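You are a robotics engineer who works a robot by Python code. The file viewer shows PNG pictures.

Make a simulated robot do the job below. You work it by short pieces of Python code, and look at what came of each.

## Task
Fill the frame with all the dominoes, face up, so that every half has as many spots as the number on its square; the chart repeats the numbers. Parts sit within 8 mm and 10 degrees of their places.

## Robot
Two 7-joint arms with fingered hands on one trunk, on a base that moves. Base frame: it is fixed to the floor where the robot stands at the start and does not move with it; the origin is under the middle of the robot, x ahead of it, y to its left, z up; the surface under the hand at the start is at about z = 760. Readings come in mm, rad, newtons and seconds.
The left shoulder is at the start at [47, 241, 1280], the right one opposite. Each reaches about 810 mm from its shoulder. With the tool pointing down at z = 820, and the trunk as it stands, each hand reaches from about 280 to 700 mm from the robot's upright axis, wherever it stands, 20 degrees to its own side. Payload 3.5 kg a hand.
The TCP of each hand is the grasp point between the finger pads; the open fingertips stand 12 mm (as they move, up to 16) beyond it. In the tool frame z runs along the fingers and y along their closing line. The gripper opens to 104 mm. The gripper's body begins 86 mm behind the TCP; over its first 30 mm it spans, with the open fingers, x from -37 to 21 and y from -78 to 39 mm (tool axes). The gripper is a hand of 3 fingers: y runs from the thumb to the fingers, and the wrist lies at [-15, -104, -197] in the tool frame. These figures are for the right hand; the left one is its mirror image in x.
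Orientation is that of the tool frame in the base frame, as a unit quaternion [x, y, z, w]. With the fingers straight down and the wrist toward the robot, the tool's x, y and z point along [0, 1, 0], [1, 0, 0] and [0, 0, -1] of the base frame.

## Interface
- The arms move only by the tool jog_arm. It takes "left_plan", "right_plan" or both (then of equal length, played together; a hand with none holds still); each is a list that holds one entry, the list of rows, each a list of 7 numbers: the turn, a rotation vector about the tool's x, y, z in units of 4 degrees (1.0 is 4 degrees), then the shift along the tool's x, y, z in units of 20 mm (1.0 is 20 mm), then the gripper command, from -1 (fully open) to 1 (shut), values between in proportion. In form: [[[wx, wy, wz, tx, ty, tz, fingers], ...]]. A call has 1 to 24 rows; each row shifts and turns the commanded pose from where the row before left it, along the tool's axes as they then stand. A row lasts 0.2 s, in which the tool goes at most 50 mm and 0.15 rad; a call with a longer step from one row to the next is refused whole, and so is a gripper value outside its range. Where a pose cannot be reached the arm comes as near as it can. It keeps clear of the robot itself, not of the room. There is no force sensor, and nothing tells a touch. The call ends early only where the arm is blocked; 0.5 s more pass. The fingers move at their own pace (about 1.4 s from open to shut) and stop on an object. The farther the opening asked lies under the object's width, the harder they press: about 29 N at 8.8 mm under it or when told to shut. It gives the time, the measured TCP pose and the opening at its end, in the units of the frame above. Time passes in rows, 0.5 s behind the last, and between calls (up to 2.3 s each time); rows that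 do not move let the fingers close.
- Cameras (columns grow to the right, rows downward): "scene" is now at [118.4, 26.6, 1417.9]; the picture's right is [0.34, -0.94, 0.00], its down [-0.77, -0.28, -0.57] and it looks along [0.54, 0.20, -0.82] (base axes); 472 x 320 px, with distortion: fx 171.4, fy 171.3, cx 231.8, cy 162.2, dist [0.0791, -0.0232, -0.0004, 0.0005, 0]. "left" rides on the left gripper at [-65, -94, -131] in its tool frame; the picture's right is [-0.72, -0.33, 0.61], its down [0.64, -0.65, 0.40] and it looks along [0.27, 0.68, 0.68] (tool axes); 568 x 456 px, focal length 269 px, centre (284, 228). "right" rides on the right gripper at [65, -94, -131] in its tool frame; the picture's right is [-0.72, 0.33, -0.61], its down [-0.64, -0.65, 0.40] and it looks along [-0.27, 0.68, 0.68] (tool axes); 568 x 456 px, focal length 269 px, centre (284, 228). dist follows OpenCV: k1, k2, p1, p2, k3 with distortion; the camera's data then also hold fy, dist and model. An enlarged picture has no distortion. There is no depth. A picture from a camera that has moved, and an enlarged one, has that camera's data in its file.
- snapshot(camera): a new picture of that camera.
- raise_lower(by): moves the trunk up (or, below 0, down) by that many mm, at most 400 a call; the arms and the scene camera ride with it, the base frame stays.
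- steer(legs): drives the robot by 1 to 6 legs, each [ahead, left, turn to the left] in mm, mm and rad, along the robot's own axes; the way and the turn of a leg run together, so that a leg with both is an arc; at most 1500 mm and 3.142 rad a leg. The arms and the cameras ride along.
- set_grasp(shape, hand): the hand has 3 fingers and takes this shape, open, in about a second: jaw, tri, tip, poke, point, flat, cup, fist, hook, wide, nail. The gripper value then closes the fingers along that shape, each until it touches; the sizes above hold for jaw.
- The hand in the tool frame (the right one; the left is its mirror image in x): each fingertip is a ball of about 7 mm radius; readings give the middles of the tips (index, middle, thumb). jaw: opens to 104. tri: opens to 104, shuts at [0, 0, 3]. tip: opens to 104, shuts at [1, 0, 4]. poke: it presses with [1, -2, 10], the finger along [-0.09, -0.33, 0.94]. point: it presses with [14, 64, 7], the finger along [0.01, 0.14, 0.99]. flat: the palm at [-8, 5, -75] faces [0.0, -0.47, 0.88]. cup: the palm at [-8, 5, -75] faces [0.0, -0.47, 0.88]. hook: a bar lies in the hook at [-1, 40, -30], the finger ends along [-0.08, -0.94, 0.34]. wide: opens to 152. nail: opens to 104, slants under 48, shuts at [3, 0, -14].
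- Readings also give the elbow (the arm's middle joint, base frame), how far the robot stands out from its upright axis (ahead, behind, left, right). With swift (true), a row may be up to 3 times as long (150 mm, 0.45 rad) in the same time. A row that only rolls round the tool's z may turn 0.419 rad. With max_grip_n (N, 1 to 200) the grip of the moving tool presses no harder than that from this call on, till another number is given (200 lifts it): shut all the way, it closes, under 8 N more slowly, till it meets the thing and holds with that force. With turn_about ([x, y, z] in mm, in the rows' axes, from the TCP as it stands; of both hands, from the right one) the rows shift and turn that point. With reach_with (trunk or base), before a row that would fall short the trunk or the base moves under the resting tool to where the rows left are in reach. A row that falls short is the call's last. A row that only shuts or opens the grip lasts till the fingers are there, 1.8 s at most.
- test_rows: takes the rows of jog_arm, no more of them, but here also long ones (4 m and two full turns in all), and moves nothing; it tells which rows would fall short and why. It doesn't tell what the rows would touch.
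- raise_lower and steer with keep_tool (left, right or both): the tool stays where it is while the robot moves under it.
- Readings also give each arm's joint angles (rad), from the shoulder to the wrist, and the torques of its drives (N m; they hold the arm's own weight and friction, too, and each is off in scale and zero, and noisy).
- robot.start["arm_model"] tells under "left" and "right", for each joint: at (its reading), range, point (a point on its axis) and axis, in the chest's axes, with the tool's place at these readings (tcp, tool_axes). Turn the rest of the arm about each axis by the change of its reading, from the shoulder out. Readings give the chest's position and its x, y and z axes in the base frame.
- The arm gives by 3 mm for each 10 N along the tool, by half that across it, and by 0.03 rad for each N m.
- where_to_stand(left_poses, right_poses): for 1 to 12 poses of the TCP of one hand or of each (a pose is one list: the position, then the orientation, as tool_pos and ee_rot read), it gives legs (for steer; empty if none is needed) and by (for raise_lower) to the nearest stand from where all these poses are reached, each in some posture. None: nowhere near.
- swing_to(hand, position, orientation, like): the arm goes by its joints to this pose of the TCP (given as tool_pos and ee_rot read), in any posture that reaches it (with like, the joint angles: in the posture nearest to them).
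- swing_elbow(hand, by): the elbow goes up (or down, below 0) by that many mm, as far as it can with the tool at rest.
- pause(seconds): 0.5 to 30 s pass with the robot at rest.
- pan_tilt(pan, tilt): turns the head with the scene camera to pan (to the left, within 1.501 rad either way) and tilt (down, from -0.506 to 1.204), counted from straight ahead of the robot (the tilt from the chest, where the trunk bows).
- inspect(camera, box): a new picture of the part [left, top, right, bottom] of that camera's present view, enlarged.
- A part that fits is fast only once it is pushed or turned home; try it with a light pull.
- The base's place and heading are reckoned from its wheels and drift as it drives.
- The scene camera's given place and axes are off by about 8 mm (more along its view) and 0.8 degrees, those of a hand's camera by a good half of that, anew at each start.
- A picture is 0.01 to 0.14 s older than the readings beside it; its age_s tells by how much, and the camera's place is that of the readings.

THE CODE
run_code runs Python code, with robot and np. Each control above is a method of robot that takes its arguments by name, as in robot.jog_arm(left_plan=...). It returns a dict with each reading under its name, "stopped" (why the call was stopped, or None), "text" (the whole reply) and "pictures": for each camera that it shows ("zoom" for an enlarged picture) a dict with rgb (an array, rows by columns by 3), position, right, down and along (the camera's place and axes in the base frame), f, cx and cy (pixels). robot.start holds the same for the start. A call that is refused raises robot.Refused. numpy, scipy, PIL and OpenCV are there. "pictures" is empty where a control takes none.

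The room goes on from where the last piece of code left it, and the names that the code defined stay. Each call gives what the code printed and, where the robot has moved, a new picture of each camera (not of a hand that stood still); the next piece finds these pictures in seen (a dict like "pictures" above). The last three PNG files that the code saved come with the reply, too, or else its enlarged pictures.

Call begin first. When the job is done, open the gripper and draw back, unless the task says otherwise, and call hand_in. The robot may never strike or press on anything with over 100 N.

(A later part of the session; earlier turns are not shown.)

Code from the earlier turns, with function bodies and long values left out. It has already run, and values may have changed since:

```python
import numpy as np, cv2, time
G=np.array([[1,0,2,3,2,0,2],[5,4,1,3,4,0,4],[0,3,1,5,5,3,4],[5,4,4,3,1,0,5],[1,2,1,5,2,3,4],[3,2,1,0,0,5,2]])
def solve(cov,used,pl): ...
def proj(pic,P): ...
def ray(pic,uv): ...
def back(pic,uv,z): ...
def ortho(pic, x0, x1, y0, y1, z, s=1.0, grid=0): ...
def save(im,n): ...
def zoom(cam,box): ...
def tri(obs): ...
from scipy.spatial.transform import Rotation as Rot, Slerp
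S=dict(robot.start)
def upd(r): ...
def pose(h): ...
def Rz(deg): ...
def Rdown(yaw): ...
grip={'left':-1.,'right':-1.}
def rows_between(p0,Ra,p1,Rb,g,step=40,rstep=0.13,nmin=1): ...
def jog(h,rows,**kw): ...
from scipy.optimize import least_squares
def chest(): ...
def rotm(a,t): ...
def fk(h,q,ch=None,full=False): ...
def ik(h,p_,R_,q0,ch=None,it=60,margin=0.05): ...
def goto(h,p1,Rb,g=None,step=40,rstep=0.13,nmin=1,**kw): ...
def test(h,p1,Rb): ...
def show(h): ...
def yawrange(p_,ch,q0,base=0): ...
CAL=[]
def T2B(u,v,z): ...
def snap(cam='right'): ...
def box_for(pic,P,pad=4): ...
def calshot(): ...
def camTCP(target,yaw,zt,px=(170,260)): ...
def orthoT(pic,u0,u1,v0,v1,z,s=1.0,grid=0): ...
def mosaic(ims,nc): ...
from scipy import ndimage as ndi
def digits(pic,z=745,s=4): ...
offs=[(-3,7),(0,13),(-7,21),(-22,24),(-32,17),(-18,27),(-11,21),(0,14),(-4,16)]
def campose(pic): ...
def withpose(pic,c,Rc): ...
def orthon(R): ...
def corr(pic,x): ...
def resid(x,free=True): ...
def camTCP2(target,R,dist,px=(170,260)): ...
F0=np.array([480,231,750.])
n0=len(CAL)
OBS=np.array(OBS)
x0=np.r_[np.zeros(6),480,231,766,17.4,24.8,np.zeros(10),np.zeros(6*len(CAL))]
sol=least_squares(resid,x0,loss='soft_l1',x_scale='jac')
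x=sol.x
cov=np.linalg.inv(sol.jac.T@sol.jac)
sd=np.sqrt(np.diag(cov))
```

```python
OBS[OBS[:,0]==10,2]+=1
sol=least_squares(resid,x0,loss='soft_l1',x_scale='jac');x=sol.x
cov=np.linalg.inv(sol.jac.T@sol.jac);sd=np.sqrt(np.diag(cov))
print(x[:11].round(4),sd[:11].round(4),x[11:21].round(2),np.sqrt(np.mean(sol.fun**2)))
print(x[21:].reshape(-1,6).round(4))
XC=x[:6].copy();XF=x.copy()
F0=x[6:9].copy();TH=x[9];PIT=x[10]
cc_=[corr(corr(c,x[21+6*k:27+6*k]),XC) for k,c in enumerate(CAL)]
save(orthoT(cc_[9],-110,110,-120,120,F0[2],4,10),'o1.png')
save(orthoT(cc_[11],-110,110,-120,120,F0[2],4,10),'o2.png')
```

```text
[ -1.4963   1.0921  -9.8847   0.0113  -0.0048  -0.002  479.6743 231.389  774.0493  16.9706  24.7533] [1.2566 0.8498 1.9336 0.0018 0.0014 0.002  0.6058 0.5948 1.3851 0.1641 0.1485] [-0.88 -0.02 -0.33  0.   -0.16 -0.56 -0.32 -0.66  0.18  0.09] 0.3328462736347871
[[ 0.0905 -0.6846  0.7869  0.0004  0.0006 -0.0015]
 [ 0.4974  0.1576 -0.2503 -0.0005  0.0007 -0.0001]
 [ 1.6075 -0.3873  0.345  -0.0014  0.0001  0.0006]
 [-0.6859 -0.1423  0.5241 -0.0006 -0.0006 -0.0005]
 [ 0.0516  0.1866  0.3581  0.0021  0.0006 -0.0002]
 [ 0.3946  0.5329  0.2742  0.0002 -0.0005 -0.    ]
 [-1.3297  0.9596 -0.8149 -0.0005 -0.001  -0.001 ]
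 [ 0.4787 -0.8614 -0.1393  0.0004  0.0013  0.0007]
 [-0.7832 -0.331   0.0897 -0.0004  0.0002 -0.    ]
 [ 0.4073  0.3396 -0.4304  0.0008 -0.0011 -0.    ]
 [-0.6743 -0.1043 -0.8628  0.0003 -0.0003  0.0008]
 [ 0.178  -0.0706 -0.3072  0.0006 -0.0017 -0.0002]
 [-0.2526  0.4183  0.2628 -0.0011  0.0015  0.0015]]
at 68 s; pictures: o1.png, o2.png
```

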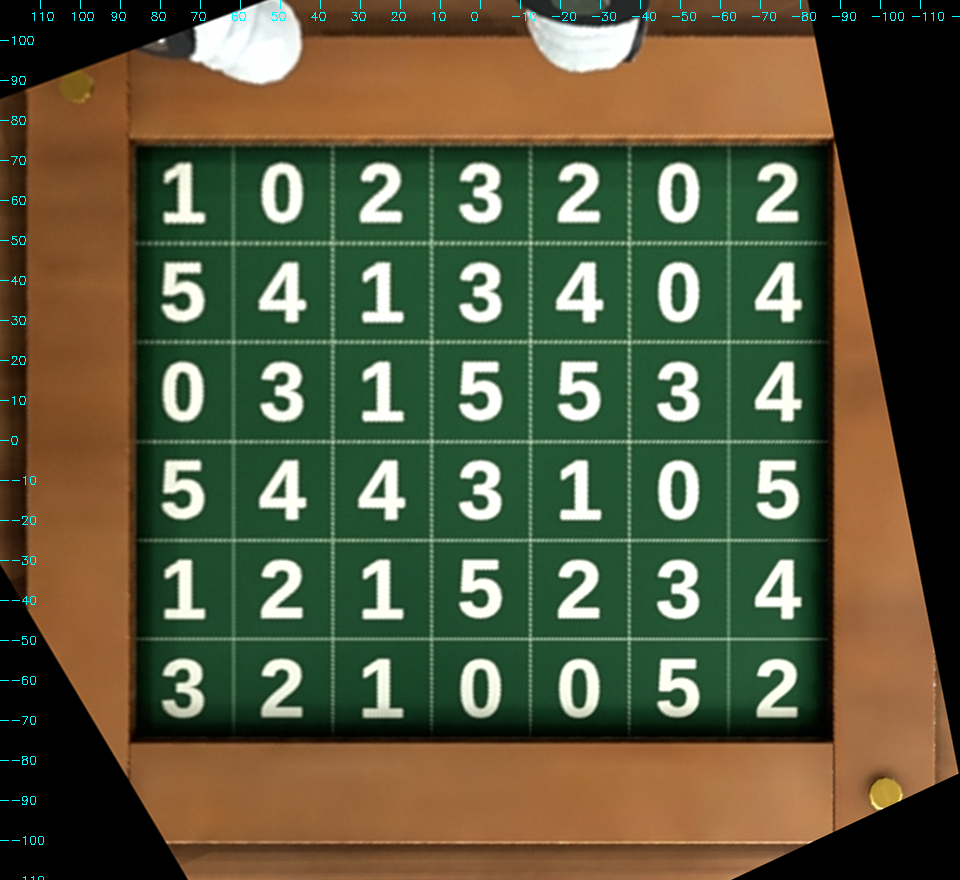

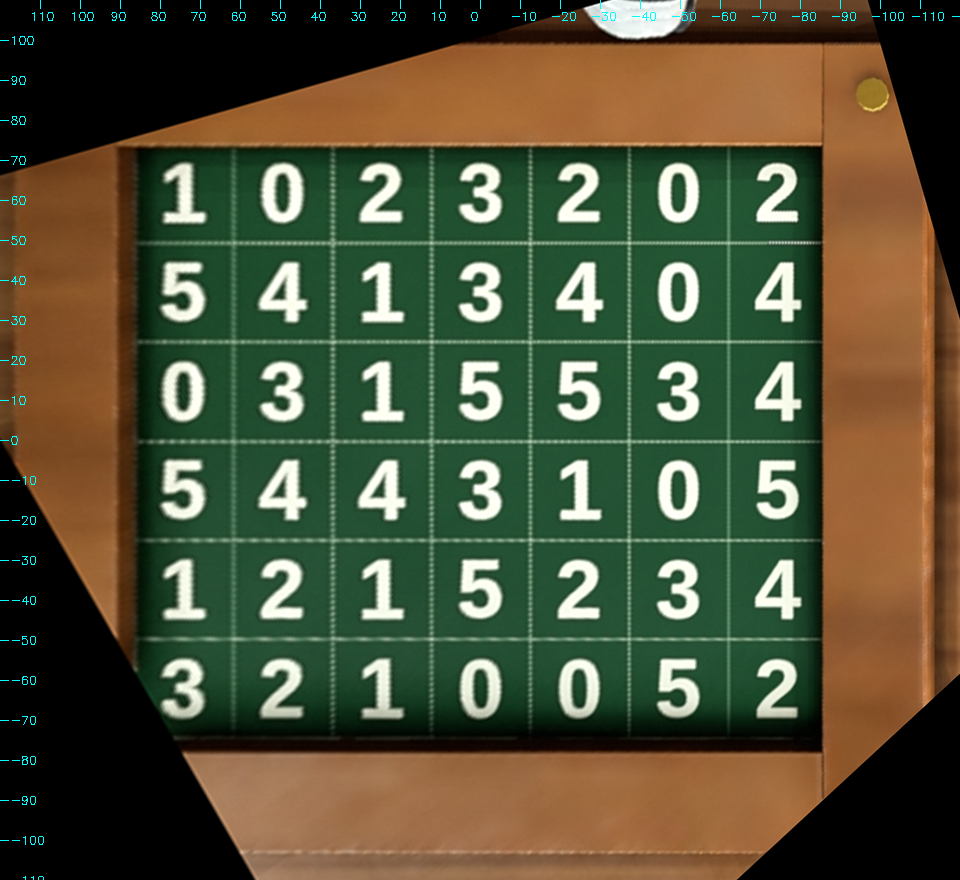

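```python
def B2T(P): P=np.asarray(P,float);q=(P-F0)@Rz(TH);return q
def TB(u,v,w=0): return F0+Rz(TH)@np.array([u,v,w],float)
def RT(yaw): return Rdown(yaw+TH)
def cz(box,cam='right'):
    z=zoom(cam,box);z=corr(z,XC) if cam=='right' else z
    return z
def csnap(): return corr(snap(),XC)
def look(Ps,pad=4):
    s=csnap();return cz(box_for(s,Ps,pad))
def safe_goto(P,R,**kw):
    t=test('right',P,R)['text']
    if not t.startswith('every'): print('NOT REACHABLE',t[:250]);return False
    goto('right',P,R,**kw);return True
s=corr(seen['right'],XC);print(B2T(back(s,np.array([103,445.]),777)))
VIEWS=[]
for yw,zt in((80,850),(130,850),(30,850)):
    P=camTCP(TB(-48,-150),yw+TH,zt,(200,250))
    if safe_goto(P,RT(yw)):
        s=csnap();big=cz([0,20,330,400]);z=look([TB(-48+a,-170+b) for a in(-38,38) for b in(-38,38)]);VIEWS.append((s,big,z))
save(mosaic([v[2]['rgb'] for v in VIEWS]+[v[1]['rgb'] for v in VIEWS],3),'o1.png')
```

```text
[ -48.15878523 -150.25999875    2.95074081]
NOT REACHABLE right hand would fall short: row 6 (row 6: joint 4 at its end (1 is at the shoulder); short by 4.0 mm and 0.052 rad; the last pose is in reach with the trunk moved by 50.0 mm; with reach_with the robot looks for a place from which the rows are in rea
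at 72 s; pictures: scene, right, o1.png
```

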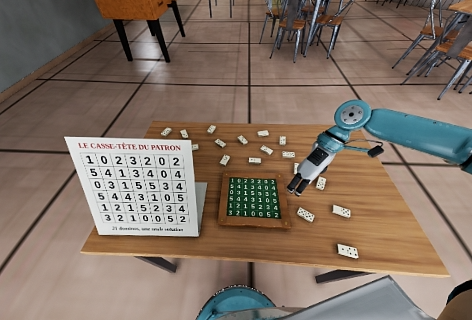

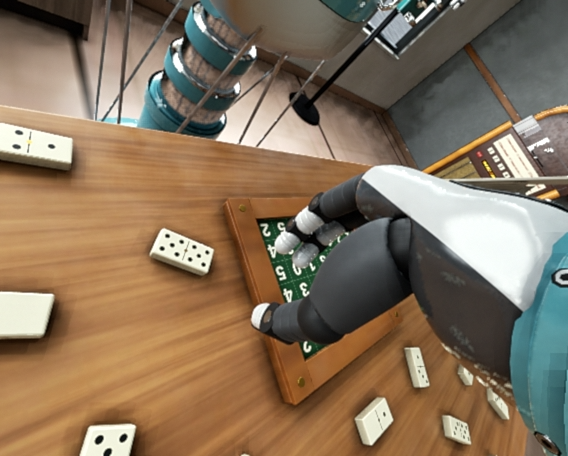

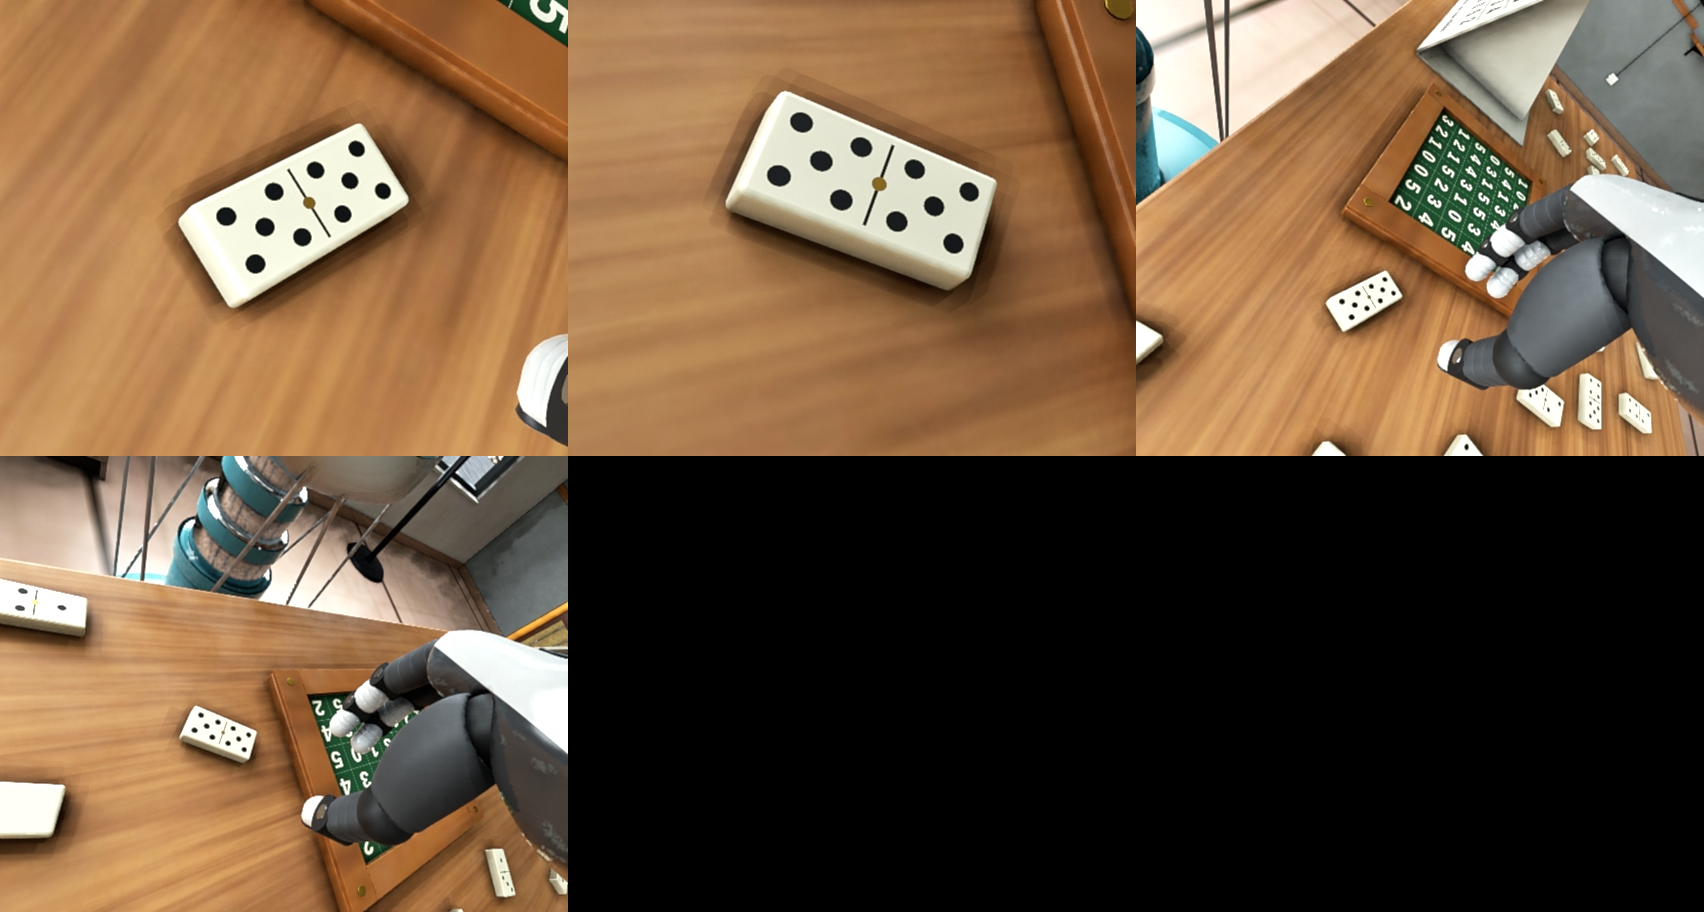

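```python
P,res=tri([(VIEWS[0][2],(309,202.5)),(VIEWS[1][2],(879-568,184.5))]);print(B2T(P),res)
Pd=B2T(P)
def orthoL(pic,c,ang,hu,hv,w,s=8,grid=5):
    # local view: up = direction ang (deg in T), left = ang+90
    a=np.radians(ang);us=hu-np.arange(int(2*hu*s)+1)/s;vs=hv-np.arange(int(2*hv*s)+1)/s
    U,V=np.meshgrid(us,vs,indexing='ij')
    Pt=np.stack([c[0]+np.cos(a)*U-np.sin(a)*V,c[1]+np.sin(a)*U+np.cos(a)*V,np.full_like(U,w)],-1)
    uv=proj(pic,Pt@Rz(TH).T+F0).astype(np.float32)
    im=cv2.remap(np.ascontiguousarray(pic['rgb']),uv[...,0],uv[...,1],cv2.INTER_CUBIC)
    if grid:
        for x in np.arange(-np.floor(hu/grid)*grid,hu,grid):
            r=int(round((hu-x)*s)); cv2.line(im,(0,r),(8,r),(0,255,255),1); cv2.putText(im,str(int(x)),(10,r+4),0,0.35,(0,255,255),1)
        for y in np.arange(-np.floor(hv/grid)*grid,hv,grid):
            c_=int(round((hv-y)*s)); cv2.line(im,(c_,0),(c_,8),(0,255,255),1); cv2.putText(im,str(int(y)),(c_-8,20),0,0.35,(0,255,255),1)
    return im
save(mosaic([orthoL(v[2],Pd,-31,25,35,Pd[2],10) for v in VIEWS],2),'o1.png')
for v in VIEWS: print(B2T(v[2]['position']))
# rim corners and pins from refined views
def o2uv(pic,px,py): return proj(pic,TB(110-py/4,120-px/4,0))
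for a,b in (((833,742),(822.5,752)),((833,138),(822.5,143.5)),((129,139),(118,145))):
    P,res=tri([(cc_[9],o2uv(cc_[9],*a)),(cc_[11],o2uv(cc_[11],*b))]);print(B2T(P),res)
```

```text
[ -51.63760908 -166.07461038   -3.85945789] [array([-0.7,  1.3]), array([ 1.7, -0.5])]
[ -95.57916282 -271.88284503  216.34464521]
[  15.16774456 -264.83542913  213.22558159]
[-74.56800419 -86.8623227    4.78052468] [array([-0.5,  0.2]), array([ 0.5, -0. ])]
[ 74.32371406 -86.86402114   4.18115379] [array([ 0.3, -0.1]), array([-0.5,  0.2])]
[74.03791898 86.53351294  4.00475725] [array([ 0.1, -0. ]), array([-0.1,  0. ])]
at 72 s; pictures: o1.png
```

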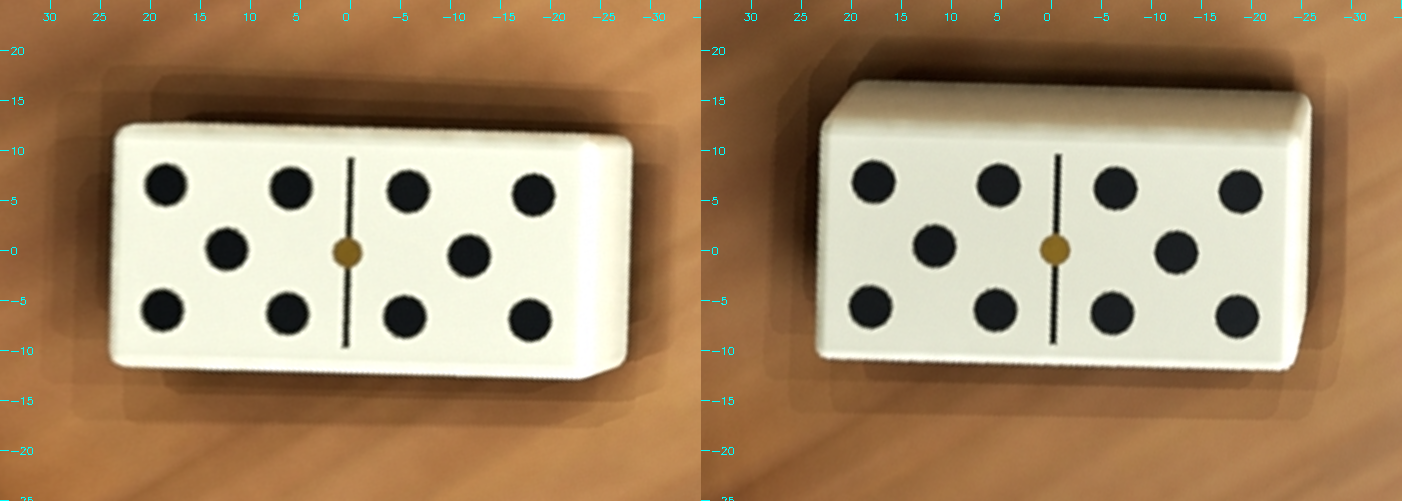

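```python
DOFF=np.r_[[0,0],XF[11:21]].reshape(6,2)
def cell(r,c): return np.array([(2.5-r)*PIT,(3-c)*PIT])
def sample(pic,P):
    uv=proj(pic,P).astype(np.float32)
    H,W=pic['rgb'].shape[:2]
    ok=(uv[...,0]>0)&(uv[...,0]<W-1)&(uv[...,1]>0)&(uv[...,1]<H-1)
    if 'frgb' not in pic: pic['frgb']=pic['rgb'].astype(np.float32)
    sh=uv.shape[:-1];u2=uv.reshape(-1,sh[-1],2)
    im=cv2.remap(pic['frgb'],np.ascontiguousarray(u2[...,0]),np.ascontiguousarray(u2[...,1]),cv2.INTER_LINEAR)
    return im.reshape(*sh,3),ok
def patch(pic,C,ex,ey,hx,hy,s):
    xs=np.arange(-int(hx*s),int(hx*s)+1)/s;ys=np.arange(-int(hy*s),int(hy*s)+1)/s
    X,Y=np.meshgrid(xs,ys,indexing='ij')
    im,ok=sample(pic,C+X[...,None]*ex+Y[...,None]*ey);return im,ok,X,Y
def digit_feats(pic,cells=None):
    ex,ey=Rz(TH)[:,0],Rz(TH)[:,1];out=[]
    for r in range(6):
        for c in range(7):
            if cells is not None and (r,c) not in cells: continue
            C=TB(*(cell(r,c)+DOFF[G[r,c]]))
            im,ok,X,Y=patch(pic,C,ex,ey,13,12,4)
            if ok.mean()<0.7: continue
            R_,G_,B_=im[...,0],im[...,1],im[...,2]
            green=(G_>R_+10)&(G_>B_+4)&ok
            if green.mean()<0.35: continue
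            lo=np.median(R_[green]);cen=(np.abs(X)<7)&(np.abs(Y)<6);hi=np.percentile(R_[cen],92)
            if hi<lo+60: continue
            w=ndi.binary_opening(R_>(lo+hi)/2,np.ones((4,4)))
            L,n=ndi.label(w)
            if n==0: continue
            i=np.argmax(np.bincount(L[cen],minlength=n+1)[1:])+1;m=L==i
            a=m.sum()/16
            if not 40<a<110 or m[0].any() or m[-1].any() or m[:,0].any() or m[:,-1].any(): continue
            if not 13<np.ptp(X[m])<16.5: continue
            ring=ndi.binary_dilation(m,iterations=7)&~ndi.binary_dilation(m,iterations=4)
            if green[ring].mean()<0.93: continue
            out.append((C,proj(pic,C+X[m].mean()*ex+Y[m].mean()*ey)))
    return out
def locate(pic,verbose=False):
    cur=pic
    for it in range(2):
        f=digit_feats(cur)
        if len(f)<3: return pic,None
        P=np.array([a for a,b in f]);U=np.array([b for a,b in f])
        sc=pic['f']/np.linalg.norm(P-pic['position'],axis=1)[:,None]
        def rs(e): return np.r_[((proj(corr(pic,e),P)-U)/sc/0.08).ravel(),e/np.array([1,1,1,.0015,.0015,.0015])]
        so=least_squares(rs,np.zeros(6),loss='soft_l1',x_scale=[1,1,1,.003,.003,.003]);cur=corr(pic,so.x)
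    if verbose: print('n',len(f),'rms',np.sqrt(np.mean(so.fun[:-6]**2)).round(2),'e',so.x.round(4))
    return cur,so
# nominal camera in tool
cs=[(c['tool'][1].T@(c['position']-c['tool'][0]),c['tool'][1].T@campose(c)[1]) for c in CAL]
CT0=np.array([65,-94,-131.]);RT0=orthon(np.mean([b for a,b in cs],0));print(np.mean([a for a,b in cs],0),RT0.T)
CT0=np.array([64.8,-93.7,-131.4])
CT=CT0+RT0@XC[:3];RCT=RT0@Rot.from_rotvec(XC[3:]).as_matrix();print(CT)
def tool_from(pic):
    c,Rc=campose(pic);R=Rc@RCT.T;return c-R@CT,R
def yawT(R): y=Rz(-TH)@R[:,1];return np.degrees(np.arctan2(y[1],y[0]))
def tilt(R): return np.degrees((Rz(-TH)@R[:,2])[:2])
safe_goto(TB(20,-20,60),RT(80))
def vis():
    z=look([TB(a,b) for a in(-75,75) for b in(-87,87)]);q,so=locate(z);p_,R_=tool_from(q);p2,R2=tool_from(z)
    print('vis',B2T(p_).round(2),round(yawT(R_),2),tilt(R_).round(2),'cam',B2T(p2).round(1),'read',B2T(pose('right')[0]).round(1),round(yawT(pose('right')[1]),2),np.sqrt(np.mean(so.fun[:-6]**2)).round(2))
vis()
for d in ([0,0,0],[0,0,0],[0.5,0,0],[0.5,0,0],[-1,0,0],[0,1,0],[0,-1,0],[0,0,1],[0,0,-1],[10,0,0],[-10,0,0]):
    jog('right',[[0,0,0,*(np.array(d)/20),grip['right']]]);print(d,end=' ');vis()
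```

```text
[  65.02684989  -93.57190528 -131.75421264] [[-0.71872336  0.32615477 -0.61405195]
 [-0.64106902 -0.65277917  0.40362095]
 [-0.26919742  0.68374149  0.67825536]]
[  67.83625869 -101.6595151  -136.74468968]
vis [ 20.24 -18.07  59.91] 79.92 [-0.15  0.22] cam [ 20.  -18.2  60. ] read [ 20.5 -17.9  59. ] 80.02 1.09
[0, 0, 0] vis [ 20.2  -17.91  59.99] 80.01 [-0.09  0.26] cam [ 20.  -18.1  60. ] read [ 20.4 -17.7  59.1] 80.14 1.07
[0, 0, 0] vis [ 20.16 -18.07  59.95] 80.05 [-0.1   0.26] cam [ 20.  -18.2  60. ] read [ 20.4 -17.8  59.1] 80.14 1.09
[0.5, 0, 0] vis [ 19.13 -18.14  59.99] 80.06 [-0.09  0.22] cam [ 19.  -18.   59.5] read [ 19.1 -18.   58.2] 80.14 1.18
[0.5, 0, 0] vis [ 18.01 -18.17  58.93] 80.06 [-0.1   0.24] cam [ 17.3 -18.3  59.1] read [ 18.5 -18.5  59.6] 80.14 1.06
[-1, 0, 0] vis [ 19.61 -19.43  59.4 ] 80.02 [-0.05  0.23] cam [ 19.9 -20.4  58.6] read [ 20.3 -19.   59.1] 80.14 1.08
[0, 1, 0] vis [ 19.5  -18.35  59.33] 80.04 [-0.1   0.22] cam [ 19.3 -18.4  58.6] read [ 19.6 -18.4  58.9] 80.14 1.18
[0, -1, 0] vis [ 19.69 -19.37  59.31] 80.04 [-0.08  0.23] cam [ 19.5 -18.9  59.6] read [ 20.5 -18.4  59.3] 80.14 1.06
[0, 0, 1] vis [ 19.   -19.47  58.72] 80.06 [-0.13  0.23] cam [ 19.4 -19.7  58.4] read [ 19.1 -20.4  57.7] 80.14 1.11
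[0, 0, -1] vis [ 19.15 -19.39  59.77] 80.06 [-0.08  0.25] cam [ 18.6 -19.4  59.3] read [ 19.5 -19.1  59.1] 80.14 1.15
[10, 0, 0] vis [  9.57 -18.55  60.81] 80.07 [-0.    0.26] cam [ 10.  -18.9  60.6] read [ 10.1 -19.5  61.3] 80.25 1.16
[-10, 0, 0] vis [ 19.99 -19.42  60.49] 80.03 [-0.1   0.25] cam [ 20.9 -18.5  59.9] read [ 20.6 -19.7  60.3] 79.91 1.09
at 79 s; pictures: scene, right, 177_zoom.png, 180_zoom.png, 183_zoom.png
```

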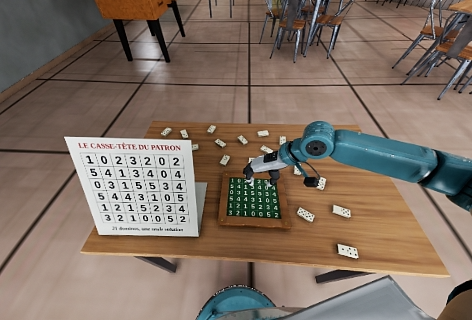

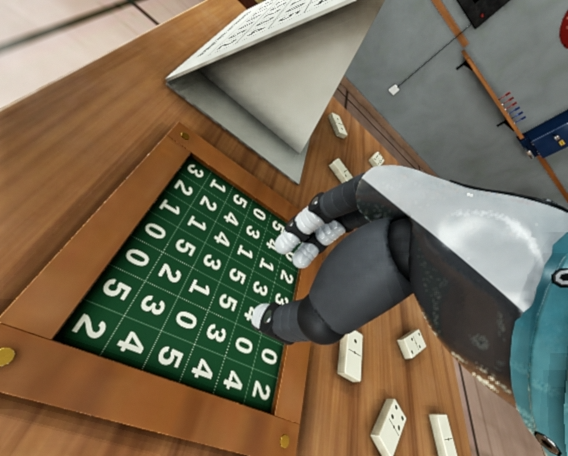

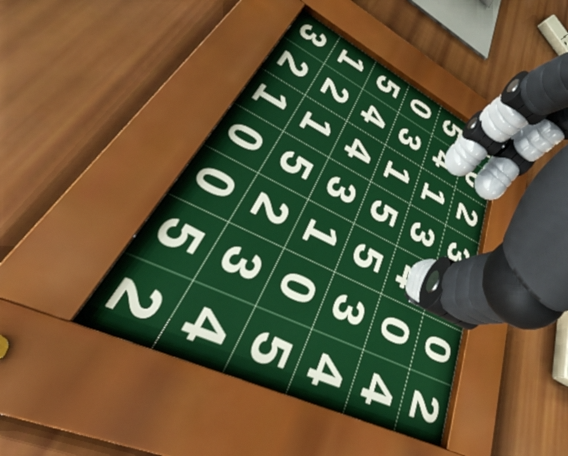

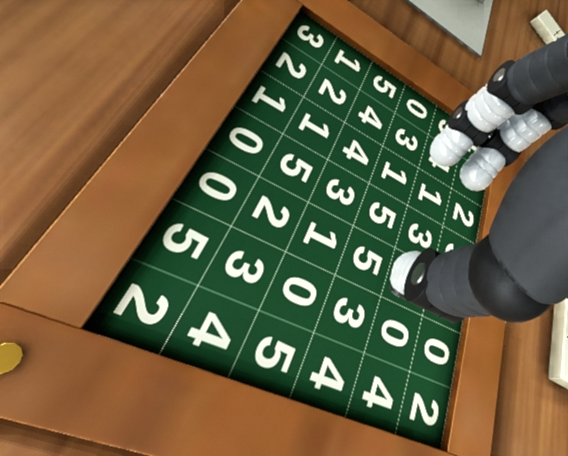

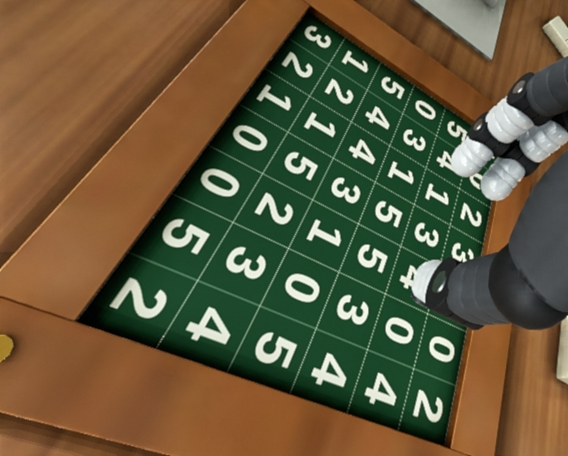

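```python
PO=6.24
PIPS={0:[],1:[(0,0)],2:[(1,1),(-1,-1)],3:[(1,1),(0,0),(-1,-1)],4:[(1,1),(-1,-1),(1,-1),(-1,1)],5:[(1,1),(-1,-1),(1,-1),(-1,1),(0,0)]}
CAND=[(1,1),(-1,-1),(1,-1),(-1,1),(0,0)]
def axesT(ang): R=Rz(TH+ang);return R[:,0],R[:,1]
def ringk(r0,r1,s):
    n=int(np.ceil(r1*s));Y,X=np.mgrid[-n:n+1,-n:n+1]/s;d=np.hypot(X,Y);k=((d>=r0)&(d<=r1)).astype(np.float32);return k/k.sum()
def find_dots(pic,u0,u1,v0,v1,w,s=4,thr=0.16):
    im=orthoT(pic,u0,u1,v0,v1,F0[2]+w,s).astype(np.float32)
    R_,G_,B_=im[...,0],im[...,1],im[...,2]
    yel=(R_-B_)/(R_+B_+60)
    white=((B_>0.62*R_)&(R_>110)&(G_>110)).astype(np.float32)
    f=lambda a,k:cv2.filter2D(a,-1,k)
    sc=(f(yel,ringk(0,1.0,s))-f(yel,ringk(2.2,3.2,s)))*(f(white,ringk(2.2,3.6,s))>0.72)*(f(R_,ringk(0,1.0,s))>70)
    mx=(sc==ndi.maximum_filter(sc,size=12*s))&(sc>thr)
    return [(u1-i/s,v1-j/s,sc[i,j]) for i,j in np.argwhere(mx)]
def line_angle(pic,c,w):
    a=np.radians(np.arange(0,180,1.5))[:,None];r=np.r_[-np.arange(2.2,6,.25),np.arange(2.2,6,.25)][None]
    P=np.stack([c[0]+r*np.cos(a),c[1]+r*np.sin(a),w+0*r*a],-1)@Rz(TH).T+F0
    im,ok=sample(pic,P);v=ndi.gaussian_filter1d(im[...,1].mean(1),1.5,mode='wrap')
    return np.degrees(a[np.argmin(v),0])-90
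def dom_feats(pic,C,ex,ey,tol=1.2):
    """features of a top face at C with long axis ex. returns list of (local xy, uv, kind) and pip states"""
    out=[];st={}
    for sg in(1,-1):
        for (i,j) in CAND:
            l=np.array([sg*12+i*PO,j*PO]);Cp=C+l[0]*ex+l[1]*ey
            im,ok,X,Y=patch(pic,Cp,ex,ey,4,4,8);d=np.hypot(X,Y)
            if not ok.all(): st[sg,i,j]=None;continue
            g=im[...,1];ring=(d>3.3)&(d<4);hi=np.median(g[ring]);lo=np.median(g[d<1.0])
            rr=np.median(im[...,0][ring]);bb=np.median(im[...,2][ring])
            wh=hi>95 and bb>0.62*rr and rr>0.85*hi
            if not wh: st[sg,i,j]=None;continue
            if lo>0.8*hi: st[sg,i,j]=0;continue
            if lo>0.5*hi: st[sg,i,j]=None;continue
            L,n=ndi.label(g<(hi+lo)/2);k=L[L.shape[0]//2,L.shape[1]//2]
            m=L==k;a=m.sum()/64
            if k==0 or not 10.5<a<18.5 or (m&(d>3.9)).any(): st[sg,i,j]=None;continue
            dx,dy=X[m].mean(),Y[m].mean();ev=np.linalg.eigvalsh(np.cov(X[m],Y[m]))
            if ev[1]/ev[0]>1.45 or np.hypot(dx,dy)>tol+0.5: st[sg,i,j]=None;continue
            st[sg,i,j]=1;out.append((l,proj(pic,Cp+dx*ex+dy*ey),'p'))
    im,ok,X,Y=patch(pic,C,ex,ey,3.2,3.2,10);d=np.hypot(X,Y)
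    if ok.all():
        yel=im[...,0]-im[...,2];hi=np.median(yel[d<0.8]);lo=np.median(yel[d>2.5])
        if hi>lo+30:
            m=ndi.binary_fill_holes(yel>(hi+lo)/2);L,n=ndi.label(m);k=L[L.shape[0]//2,L.shape[1]//2];m=L==k
            if k and 4<m.sum()/100<9.5 and not (m&(d>3.1)).any(): out.append((np.zeros(2),proj(pic,C+X[m].mean()*ex+Y[m].mean()*ey),'d'))
    for y in(-8,-4.5,4.5,8):
        Cp=C+y*ey;im,ok,X,Y=patch(pic,Cp,ex,ey,2.4,0.8,10)
        if not ok.all(): continue
        pr=im[...,1].mean(1);xs=X[:,0];hi=np.percentile(pr,75);lo=pr.min()
        if hi<95 or lo>0.85*hi or min(pr[:4].mean(),pr[-4:].mean())<0.9*hi: continue
        wv=np.clip(hi-pr-0.3*(hi-lo),0,None);dx=(wv*xs).sum()/wv.sum()
        if np.sqrt((wv*(xs-dx)**2).sum()/wv.sum())>0.5 or abs(dx)>tol+0.3: continue
        out.append((np.array([0,y]),proj(pic,Cp+dx*ex),'l'))
    return out,st
def feat_res(pic,fe,C,Rd):
    """residuals in mm in the domino's plane"""
    if not fe: return np.zeros(0)
    d=ray(pic,np.array([f[1] for f in fe]));n=Rd[:,2];t=((C-pic['position'])@n)/(d@n)
    L=((pic['position']+t[:,None]*d-C)@Rd)[:,:2]-np.array([f[0] for f in fe])
    W=np.array([{'p':(1,1),'d':(0.6,0.6),'l':(0.8,0)}[f[2]] for f in fe])
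    return (L*W).ravel()
def counts(st):
    out=[]
    for sg in(1,-1):
        v=[st[sg,i,j] for i,j in CAND];poss=[]
        for n,pat in ((0,[0,0,0,0,0]),(1,[0,0,0,0,1]),(2,[1,1,0,0,0]),(2,[0,0,1,1,0]),(3,[1,1,0,0,1]),(3,[0,0,1,1,1]),(4,[1,1,1,1,0]),(5,[1,1,1,1,1])):
            if all(a is None or a==b for a,b in zip(v,pat)): poss.append(n)
        poss=set(poss);out.append(poss.pop() if len(poss)==1 else None)
    return tuple(out)
def fit_dom(pic,u,v,ang,w):
    x=np.array([u,v,ang],float)
    for it in range(3):
        ex,ey=axesT(x[2]);fe,st=dom_feats(pic,TB(x[0],x[1],w),ex,ey)
        if len(fe)<2: return None
        x0=x.copy()
        so=least_squares(lambda y:np.r_[feat_res(pic,fe,TB(y[0],y[1],w),Rz(TH+y[2]))/0.1,(y-x0)/5],x,loss='soft_l1');x=so.x
    return dict(u=x[0],v=x[1],a=x[2],w=w,n=counts(st),fe=fe,st=st,rms=0.1*np.sqrt(np.mean(so.fun[:-3]**2)))
def detect(pic,u0,u1,v0,v1,w,thr=0.16):
    out=[]
    for u,v,sc in find_dots(pic,u0,u1,v0,v1,w,thr=thr):
        d=fit_dom(pic,u,v,line_angle(pic,(u,v),w),w)
        if d and any(f[2]=='l' for f in d['fe']): out.append(d)
    return out
def ds(d): return '%s u%.2f v%.2f a%.2f nf%d rms%.2f'%(d['n'],d['u'],d['v'],d['a'],len(d['fe']),d['rms'])
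for v in VIEWS:
    for w in(-4,-2,0):
        for d in detect(v[2],-100,0,-220,-120,w): print(w,ds(d))
    print([(f[0],f[2]) for f in d['fe']]); print(feat_res(v[2],d['fe'],TB(d['u'],d['v'],0),Rz(TH+d['a'])).round(2))
```

```text
-4 (5, 5) u-51.68 v-165.69 a57.44 nf15 rms0.08
-2 (5, 5) u-52.08 v-166.65 a57.43 nf15 rms0.03
0 (5, 5) u-52.47 v-167.62 a57.45 nf15 rms0.08
[(array([18.24,  6.24]), 'p'), (array([ 5.76, -6.24]), 'p'), (array([18.24, -6.24]), 'p'), (array([5.76, 6.24]), 'p'), (array([12.,  0.]), 'p'), (array([-5.76,  6.24]), 'p'), (array([-18.24,  -6.24]), 'p'), (array([-5.76, -6.24]), 'p'), (array([-18.24,   6.24]), 'p'), (array([-12.,   0.]), 'p'), (array([0., 0.]), 'd'), (array([ 0, -8]), 'l'), (array([ 0. , -4.5]), 'l'), (array([0. , 4.5]), 'l'), (array([0, 8]), 'l')]
[-0.17 -0.08  0.01  0.08 -0.16  0.08 -0.   -0.1  -0.08 -0.    0.   -0.08  0.17  0.09  0.02  0.08  0.18 -0.08  0.09  0.    0.03  0.01 -0.02  0.
 -0.02  0.   -0.02  0.   -0.02  0.  ]
-4 (5, 5) u-51.80 v-166.41 a57.48 nf15 rms0.06
-2 (5, 5) u-51.19 v-167.32 a57.49 nf15 rms0.04
0 (5, 5) u-50.57 v-168.23 a57.49 nf15 rms0.10
[(array([18.24,  6.24]), 'p'), (array([ 5.76, -6.24]), 'p'), (array([18.24, -6.24]), 'p'), (array([5.76, 6.24]), 'p'), (array([12.,  0.]), 'p'), (array([-5.76,  6.24]), 'p'), (array([-18.24,  -6.24]), 'p'), (array([-5.76, -6.24]), 'p'), (array([-18.24,   6.24]), 'p'), (array([-12.,   0.]), 'p'), (array([0., 0.]), 'd'), (array([ 0, -8]), 'l'), (array([ 0. , -4.5]), 'l'), (array([0. , 4.5]), 'l'), (array([0, 8]), 'l')]
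[-0.22 -0.11 -0.01  0.09 -0.21  0.1  -0.04 -0.11 -0.11 -0.01  0.02 -0.1   0.22  0.1   0.03  0.1   0.23 -0.1   0.12 -0.    0.02  0.03 -0.01  0.
 -0.01  0.   -0.01  0.   -0.    0.  ]
at 79 s; pictures: none, as the robot has not moved
```

```python
WT=-2.3
DOM={}
def key(n): return tuple(sorted(n))
def norm_d(d):
    # a = direction of the half with more spots
    if d['n'][0]<d['n'][1]: d['a']+=180;d['n']=d['n'][::-1]
    d['a']=(d['a']+180)%360-180;return d
def survey(u0,u1,v0,v1,step=110,w=None):
    w=WT if w is None else w
    s=csnap();out=[]
    for u in np.arange(u0+step/2,u1,step):
        for v in np.arange(v0+step/2,v1,step):
            h=step/2+25;uv=proj(s,TB(u,v,w))
            if not(0<uv[0]<568 and 0<uv[1]<456): continue
            z=cz(box_for(s,[TB(u+a,v+b,w) for a in(-h,h) for b in(-h,h)],0))
            for d in detect(z,u-step/2-6,u+step/2+6,v-step/2-6,v+step/2+6,w):
                if None not in d['n']:
                    d=norm_d(d);d['dist']=np.linalg.norm(TB(d['u'],d['v'],w)-z['position']);k=key(d['n'])
                    if k not in DOM or d['dist']<DOM[k]['dist'] or np.hypot(d['u']-DOM[k]['u'],d['v']-DOM[k]['v'])>8: DOM[k]=d
                    out.append(k)
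                else: out.append(('?',round(d['u']),round(d['v'])))
    return out
if safe_goto(TB(130,-20,170),RT(60)): print(survey(60,400,-110,440))
s1=csnap()
if safe_goto(TB(130,-200,170),RT(50)): print(survey(-180,400,-330,110))
for k in sorted(DOM): print(k,ds(DOM[k]),round(DOM[k]['dist']))
print(len(DOM))
save(s1['rgb'],'o1.png')
```

```text
[(0, 1), (1, 3), (1, 3), (0, 2), (1, 1), (0, 4), (0, 1), (2, 2), (3, 5), (1, 2), (3, 3), ('?', 331, -54), (2, 2)]
[(1, 5), (2, 3), (4, 5), (0, 4), (0, 1), (1, 3), (2, 4), (2, 2)]
(0, 1) (1, 0) u164.14 v-11.36 a87.03 nf6 rms0.03 347
(0, 2) (2, 0) u128.23 v264.04 a-25.93 nf6 rms0.02 471
(0, 4) (4, 0) u225.43 v-63.01 a53.16 nf9 rms0.02 372
(1, 1) (1, 1) u104.29 v391.01 a-55.22 nf6 rms0.04 565
(1, 2) (2, 1) u228.69 v260.17 a105.37 nf7 rms0.04 502
(1, 3) (3, 1) u162.11 v112.70 a-21.00 nf8 rms0.03 389
(1, 5) (5, 1) u69.21 v-245.96 a154.00 nf11 rms0.02 313
(2, 2) (2, 2) u284.35 v41.38 a35.95 nf8 rms0.03 424
(2, 3) (3, 2) u130.68 v-174.13 a169.13 nf10 rms0.02 337
(2, 4) (4, 2) u284.93 v-136.14 a172.31 nf11 rms0.03 426
(3, 3) (3, 3) u234.41 v329.62 a4.30 nf10 rms0.03 553
(3, 5) (5, 3) u259.25 v141.50 a50.75 nf12 rms0.03 447
(4, 5) (5, 4) u202.18 v-150.01 a-93.44 nf14 rms0.04 374
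13
at 82 s; pictures: scene, right, o1.png
```

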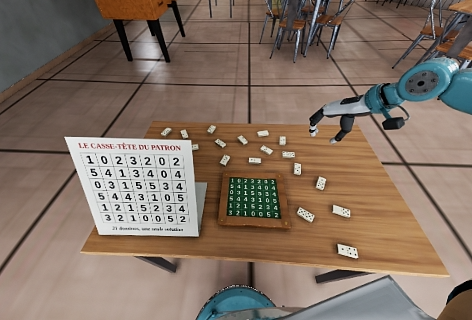

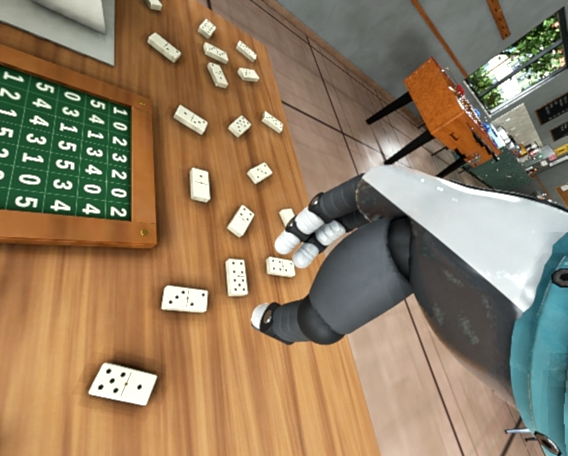

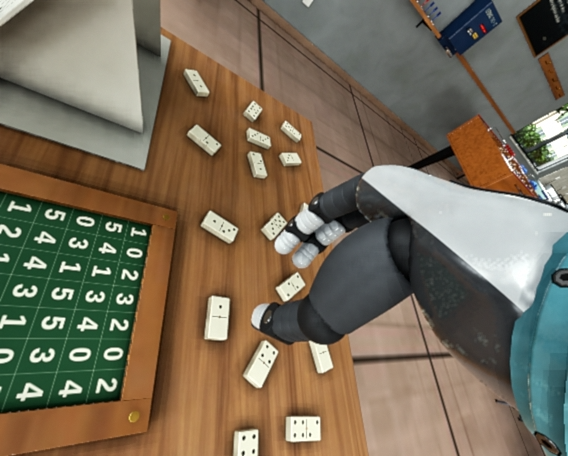

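```python
z=look([TB(a,b,WT) for a in(80,370) for b in(180,470)])
save(orthoT(z,40,400,150,500,F0[2]+WT,2.5,20),'o1.png')
for d in detect(z,40,400,150,500,WT,thr=0.08): print(ds(d))
if safe_goto(TB(-30,-280,150),RT(90)): print(survey(-200,20,-370,-110))
for k in sorted(DOM): print(k,ds(DOM[k]),round(DOM[k]['dist']))
sc=zoom('scene',[140,115,380,275])
save(orthoT(sc,-220,420,-500,520,F0[2]+WT,1,50),'o2.png')
```

```text
(2, 0) u126.56 v264.41 a-25.71 nf6 rms0.02
[(1, 4), (1, 4), (0, 5), (5, 5)]
(0, 1) (1, 0) u164.14 v-11.36 a87.03 nf6 rms0.03 347
(0, 2) (2, 0) u128.23 v264.04 a-25.93 nf6 rms0.02 471
(0, 4) (4, 0) u225.43 v-63.01 a53.16 nf9 rms0.02 372
(0, 5) (5, 0) u-32.47 v-280.85 a-108.34 nf10 rms0.02 316
(1, 1) (1, 1) u104.29 v391.01 a-55.22 nf6 rms0.04 565
(1, 2) (2, 1) u228.69 v260.17 a105.37 nf7 rms0.04 502
(1, 3) (3, 1) u162.11 v112.70 a-21.00 nf8 rms0.03 389
(1, 4) (4, 1) u-149.09 v-256.87 a-99.53 nf10 rms0.03 320
(1, 5) (5, 1) u69.21 v-245.96 a154.00 nf11 rms0.02 313
(2, 2) (2, 2) u284.35 v41.38 a35.95 nf8 rms0.03 424
(2, 3) (3, 2) u130.68 v-174.13 a169.13 nf10 rms0.02 337
(2, 4) (4, 2) u284.93 v-136.14 a172.31 nf11 rms0.03 426
(3, 3) (3, 3) u234.41 v329.62 a4.30 nf10 rms0.03 553
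(3, 5) (5, 3) u259.25 v141.50 a50.75 nf12 rms0.03 447
(4, 5) (5, 4) u202.18 v-150.01 a-93.44 nf14 rms0.04 374
(5, 5) (5, 5) u-51.98 v-166.63 a57.47 nf15 rms0.03 365
at 83 s; pictures: scene, right, o1.png, o2.png
```

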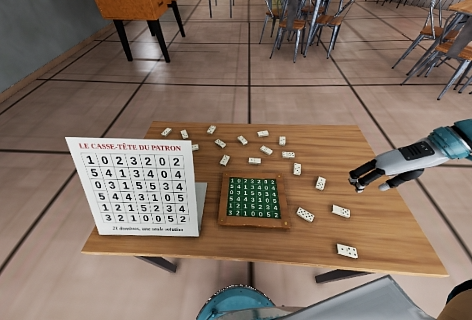

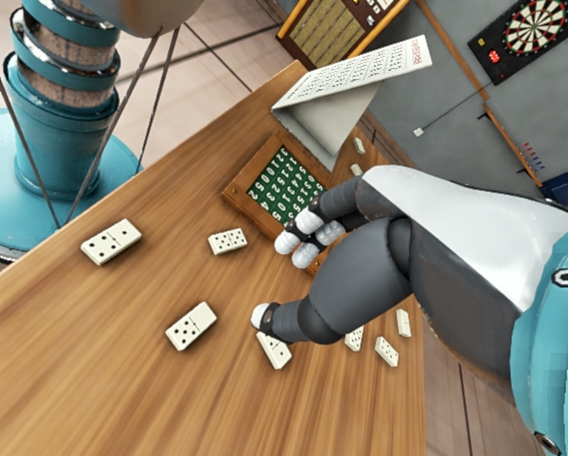

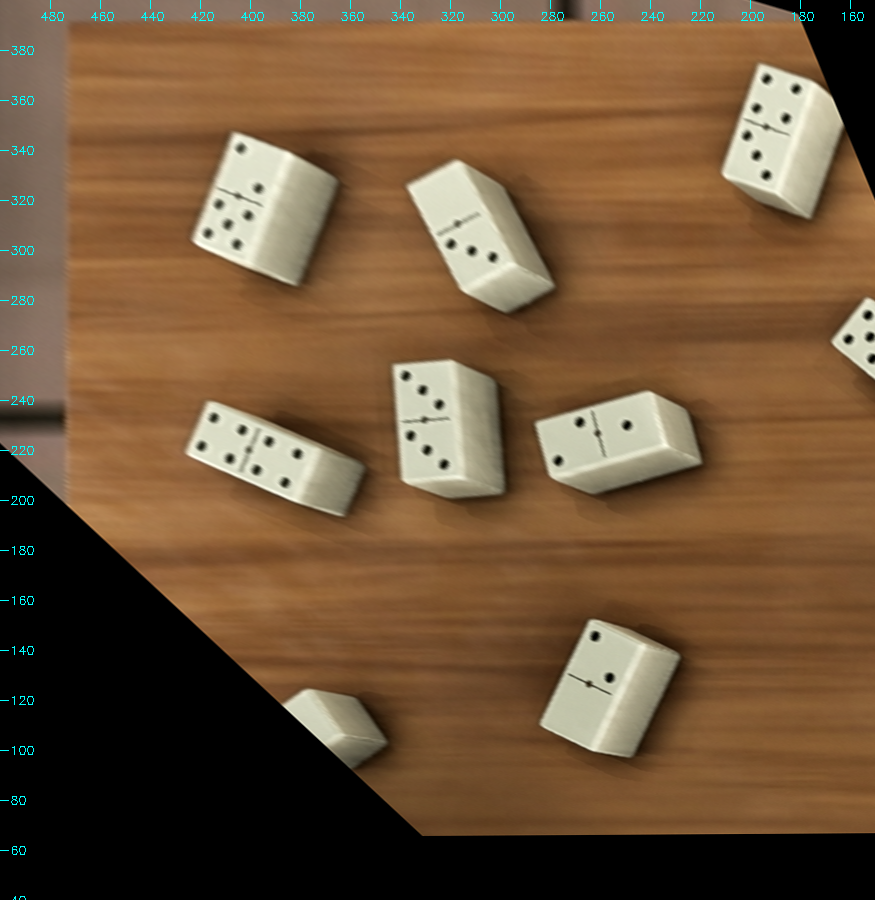

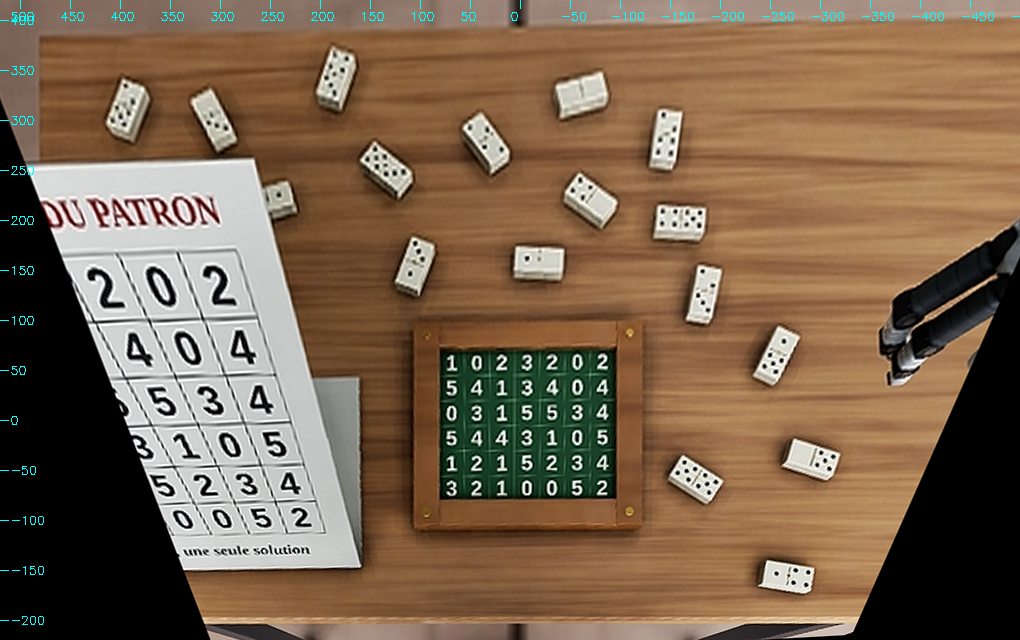

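```python
for k,(u,v,a) in {(0,0):(331,-54,105),(3,4):(349,193,-19),(2,5):(322,405,158),(0,3):(311,317,-152),(4,4):(220,401,68)}.items():
    DOM[k]=dict(u=u,v=v,a=a,w=WT,n=k[::-1],fe=[],rms=0,dist=999)
def toolpic(pic):
    return withpose(pic,CT.copy(),RCT)
def setgrip(g,n=1,**kw):
    grip['right']=g;return jog('right',[[0,0,0,0,0,0,g]]*n,**kw)
ims=[]
for g in(0.2,0.45,0.55):
    setgrip(g);z=cz([235,205,335,345]);tp=toolpic(z);im=z['rgb'].copy()
    print(S['right_gripper_width'],S['right_fingertips'])
    for t in S['right_fingertips']:
        uv=proj(tp,np.array(t));r_=7*z['f']/((np.array(t)-CT)@RCT[:,2])
        cv2.circle(im,tuple(int(round(a)) for a in uv),int(round(r_)),(255,0,0),1)
    ims.append(im)
save(mosaic(ims,3),'o1.png')
```

```text
40.5 [[9.1, 28.1, 4.4], [-8.7, 28.3, 4.3], [0.1, -28.2, 2.8]]
27.0 [[8.1, 17.6, 2.7], [-8.3, 20.0, 2.8], [0.3, -18.5, 2.1]]
25.2 [[9.0, 18.6, 3.7], [-8.9, 18.8, 4.3], [0.2, -18.8, 1.8]]
at 86 s; pictures: scene, right, o1.png
```

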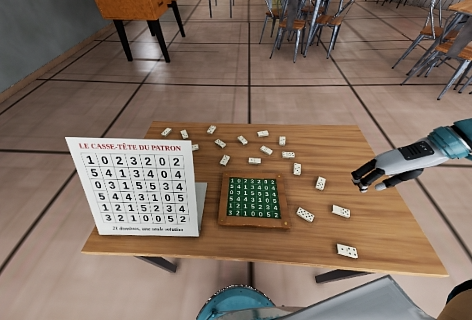

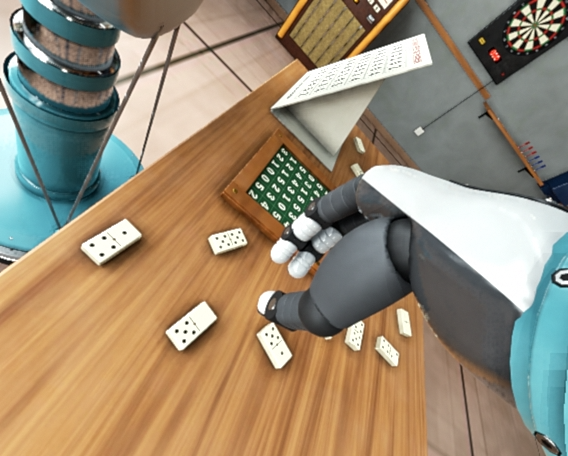

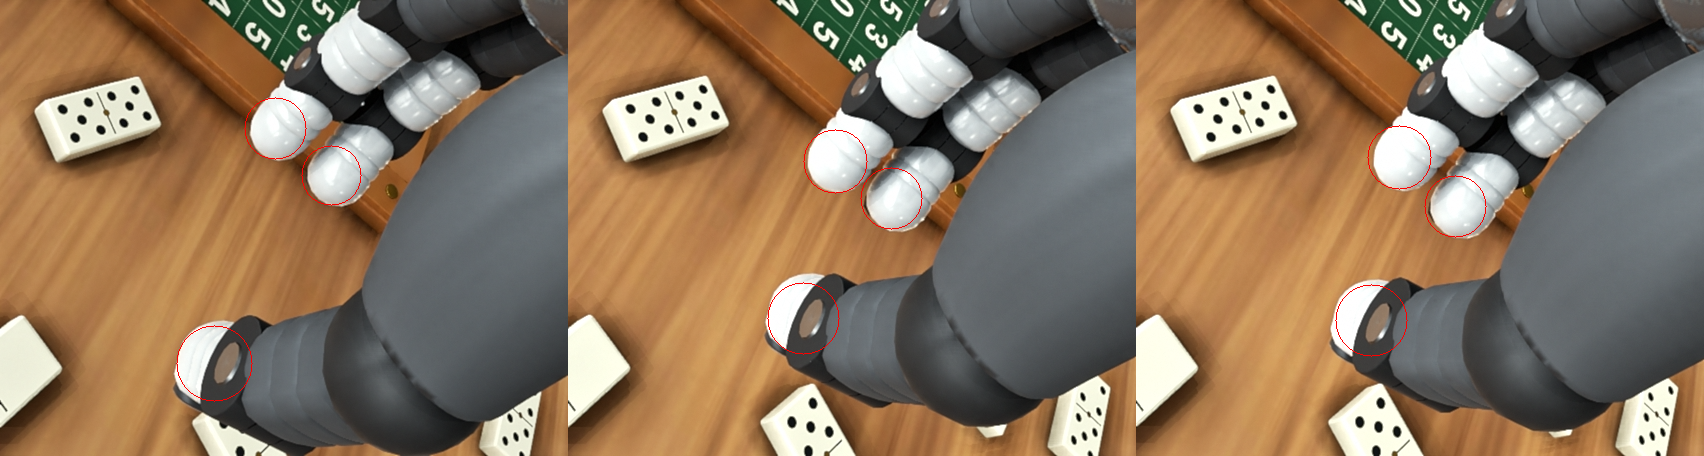

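```python
from scipy.spatial import ConvexHull
_d=np.random.default_rng(0).normal(size=(1500,3));_d/=np.linalg.norm(_d,axis=1)[:,None]
def sil(pic,C,Rd,a=24,b=12,t=10,r=1.3):
    cs=np.array([[i*(a-r),j*(b-r),k] for i in(-1,1) for j in(-1,1) for k in(-r,-t+r)])
    P=(cs[:,None]+r*_d[None]).reshape(-1,3)@Rd.T+C;uv=proj(pic,P);return uv[ConvexHull(uv).vertices]
def sil_edges(pic,poly,rng=6,minlen=15):
    out=[];im=pic['rgb'].astype(np.float32);cen=poly.mean(0)
    for p_,q_ in zip(poly,np.roll(poly,-1,0)):
        L=np.linalg.norm(q_-p_)
        if L<minlen: continue
        e=(q_-p_)/L;n=np.array([e[1],-e[0]]);n*=np.sign(n@(p_-cen))
        for s_ in np.arange(3,L-3,4):
            ts=np.arange(-rng,rng+.01,.25);pts=p_+s_*e+ts[:,None]*n
            pr=ndi.map_coordinates(im[...,2],[pts[:,1],pts[:,0]],order=1)
            gr=-np.gradient(ndi.gaussian_filter1d(pr,2));i=np.argmax(gr)
            if 3<i<len(ts)-4 and gr[i]>2: out.append(pts[i])
    return np.array(out)
def polyd(poly,E):
    q_=np.roll(poly,-1,0);e=q_-poly;e/=np.linalg.norm(e,axis=1)[:,None];n=np.c_[e[:,1],-e[:,0]]
    return ((E[:,None]-poly[None])*n[None]).sum(-1).max(1)
zf=z_far=None
data=[]
for v in VIEWS:
    d=detect(v[2],-100,0,-220,-120,WT)[0];C=TB(d['u'],d['v'],WT);Rd=Rz(TH+d['a'])
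    data.append((v[2],C,Rd,sil_edges(v[2],sil(v[2],C,Rd))))
safe_goto(TB(-50,-280,50),RT(120))
z=look([TB(-52+a,-167+b,WT) for a in(-30,30) for b in(-30,30)])
def fit_w(pic,d):
    so=least_squares(lambda y:feat_res(pic,d['fe'],TB(y[0],y[1],y[3]),Rz(TH+y[2])),[d['u'],d['v'],d['a'],d['w']]);return so.x
d=detect(z,-100,0,-220,-120,WT)[0];y=fit_w(z,d);print(y);C=TB(y[0],y[1],y[3]);Rd=Rz(TH+y[2])
data.append((z,C,Rd,sil_edges(z,sil(z,C,Rd),rng=9)))
so=least_squares(lambda y:np.concatenate([polyd(sil(p_,C,Rd,*y),E) for p_,C,Rd,E in data]),[24,12,10,1.3],loss='soft_l1',diff_step=1e-3)
print(so.x,np.sqrt(np.mean(so.fun**2)))
im=z['rgb'].copy();cv2.polylines(im,[np.round(sil(z,C,Rd,*so.x)).astype(np.int32)],True,(255,0,0),1);save(im,'o1.png')
```

```text
Traceback (most recent call last):
  File "code30", line 30, in <module>
    d=detect(z,-100,0,-220,-120,WT)[0];y=fit_w(z,d);print(y);C=TB(y[0],y[1],y[3]);Rd=Rz(TH+y[2])
      ~~~~~~~~~~~~~~~~~~~~~~~~~~~~~^^^
IndexError: list index out of range
at 88 s; pictures: scene, right, 244_zoom.png
```

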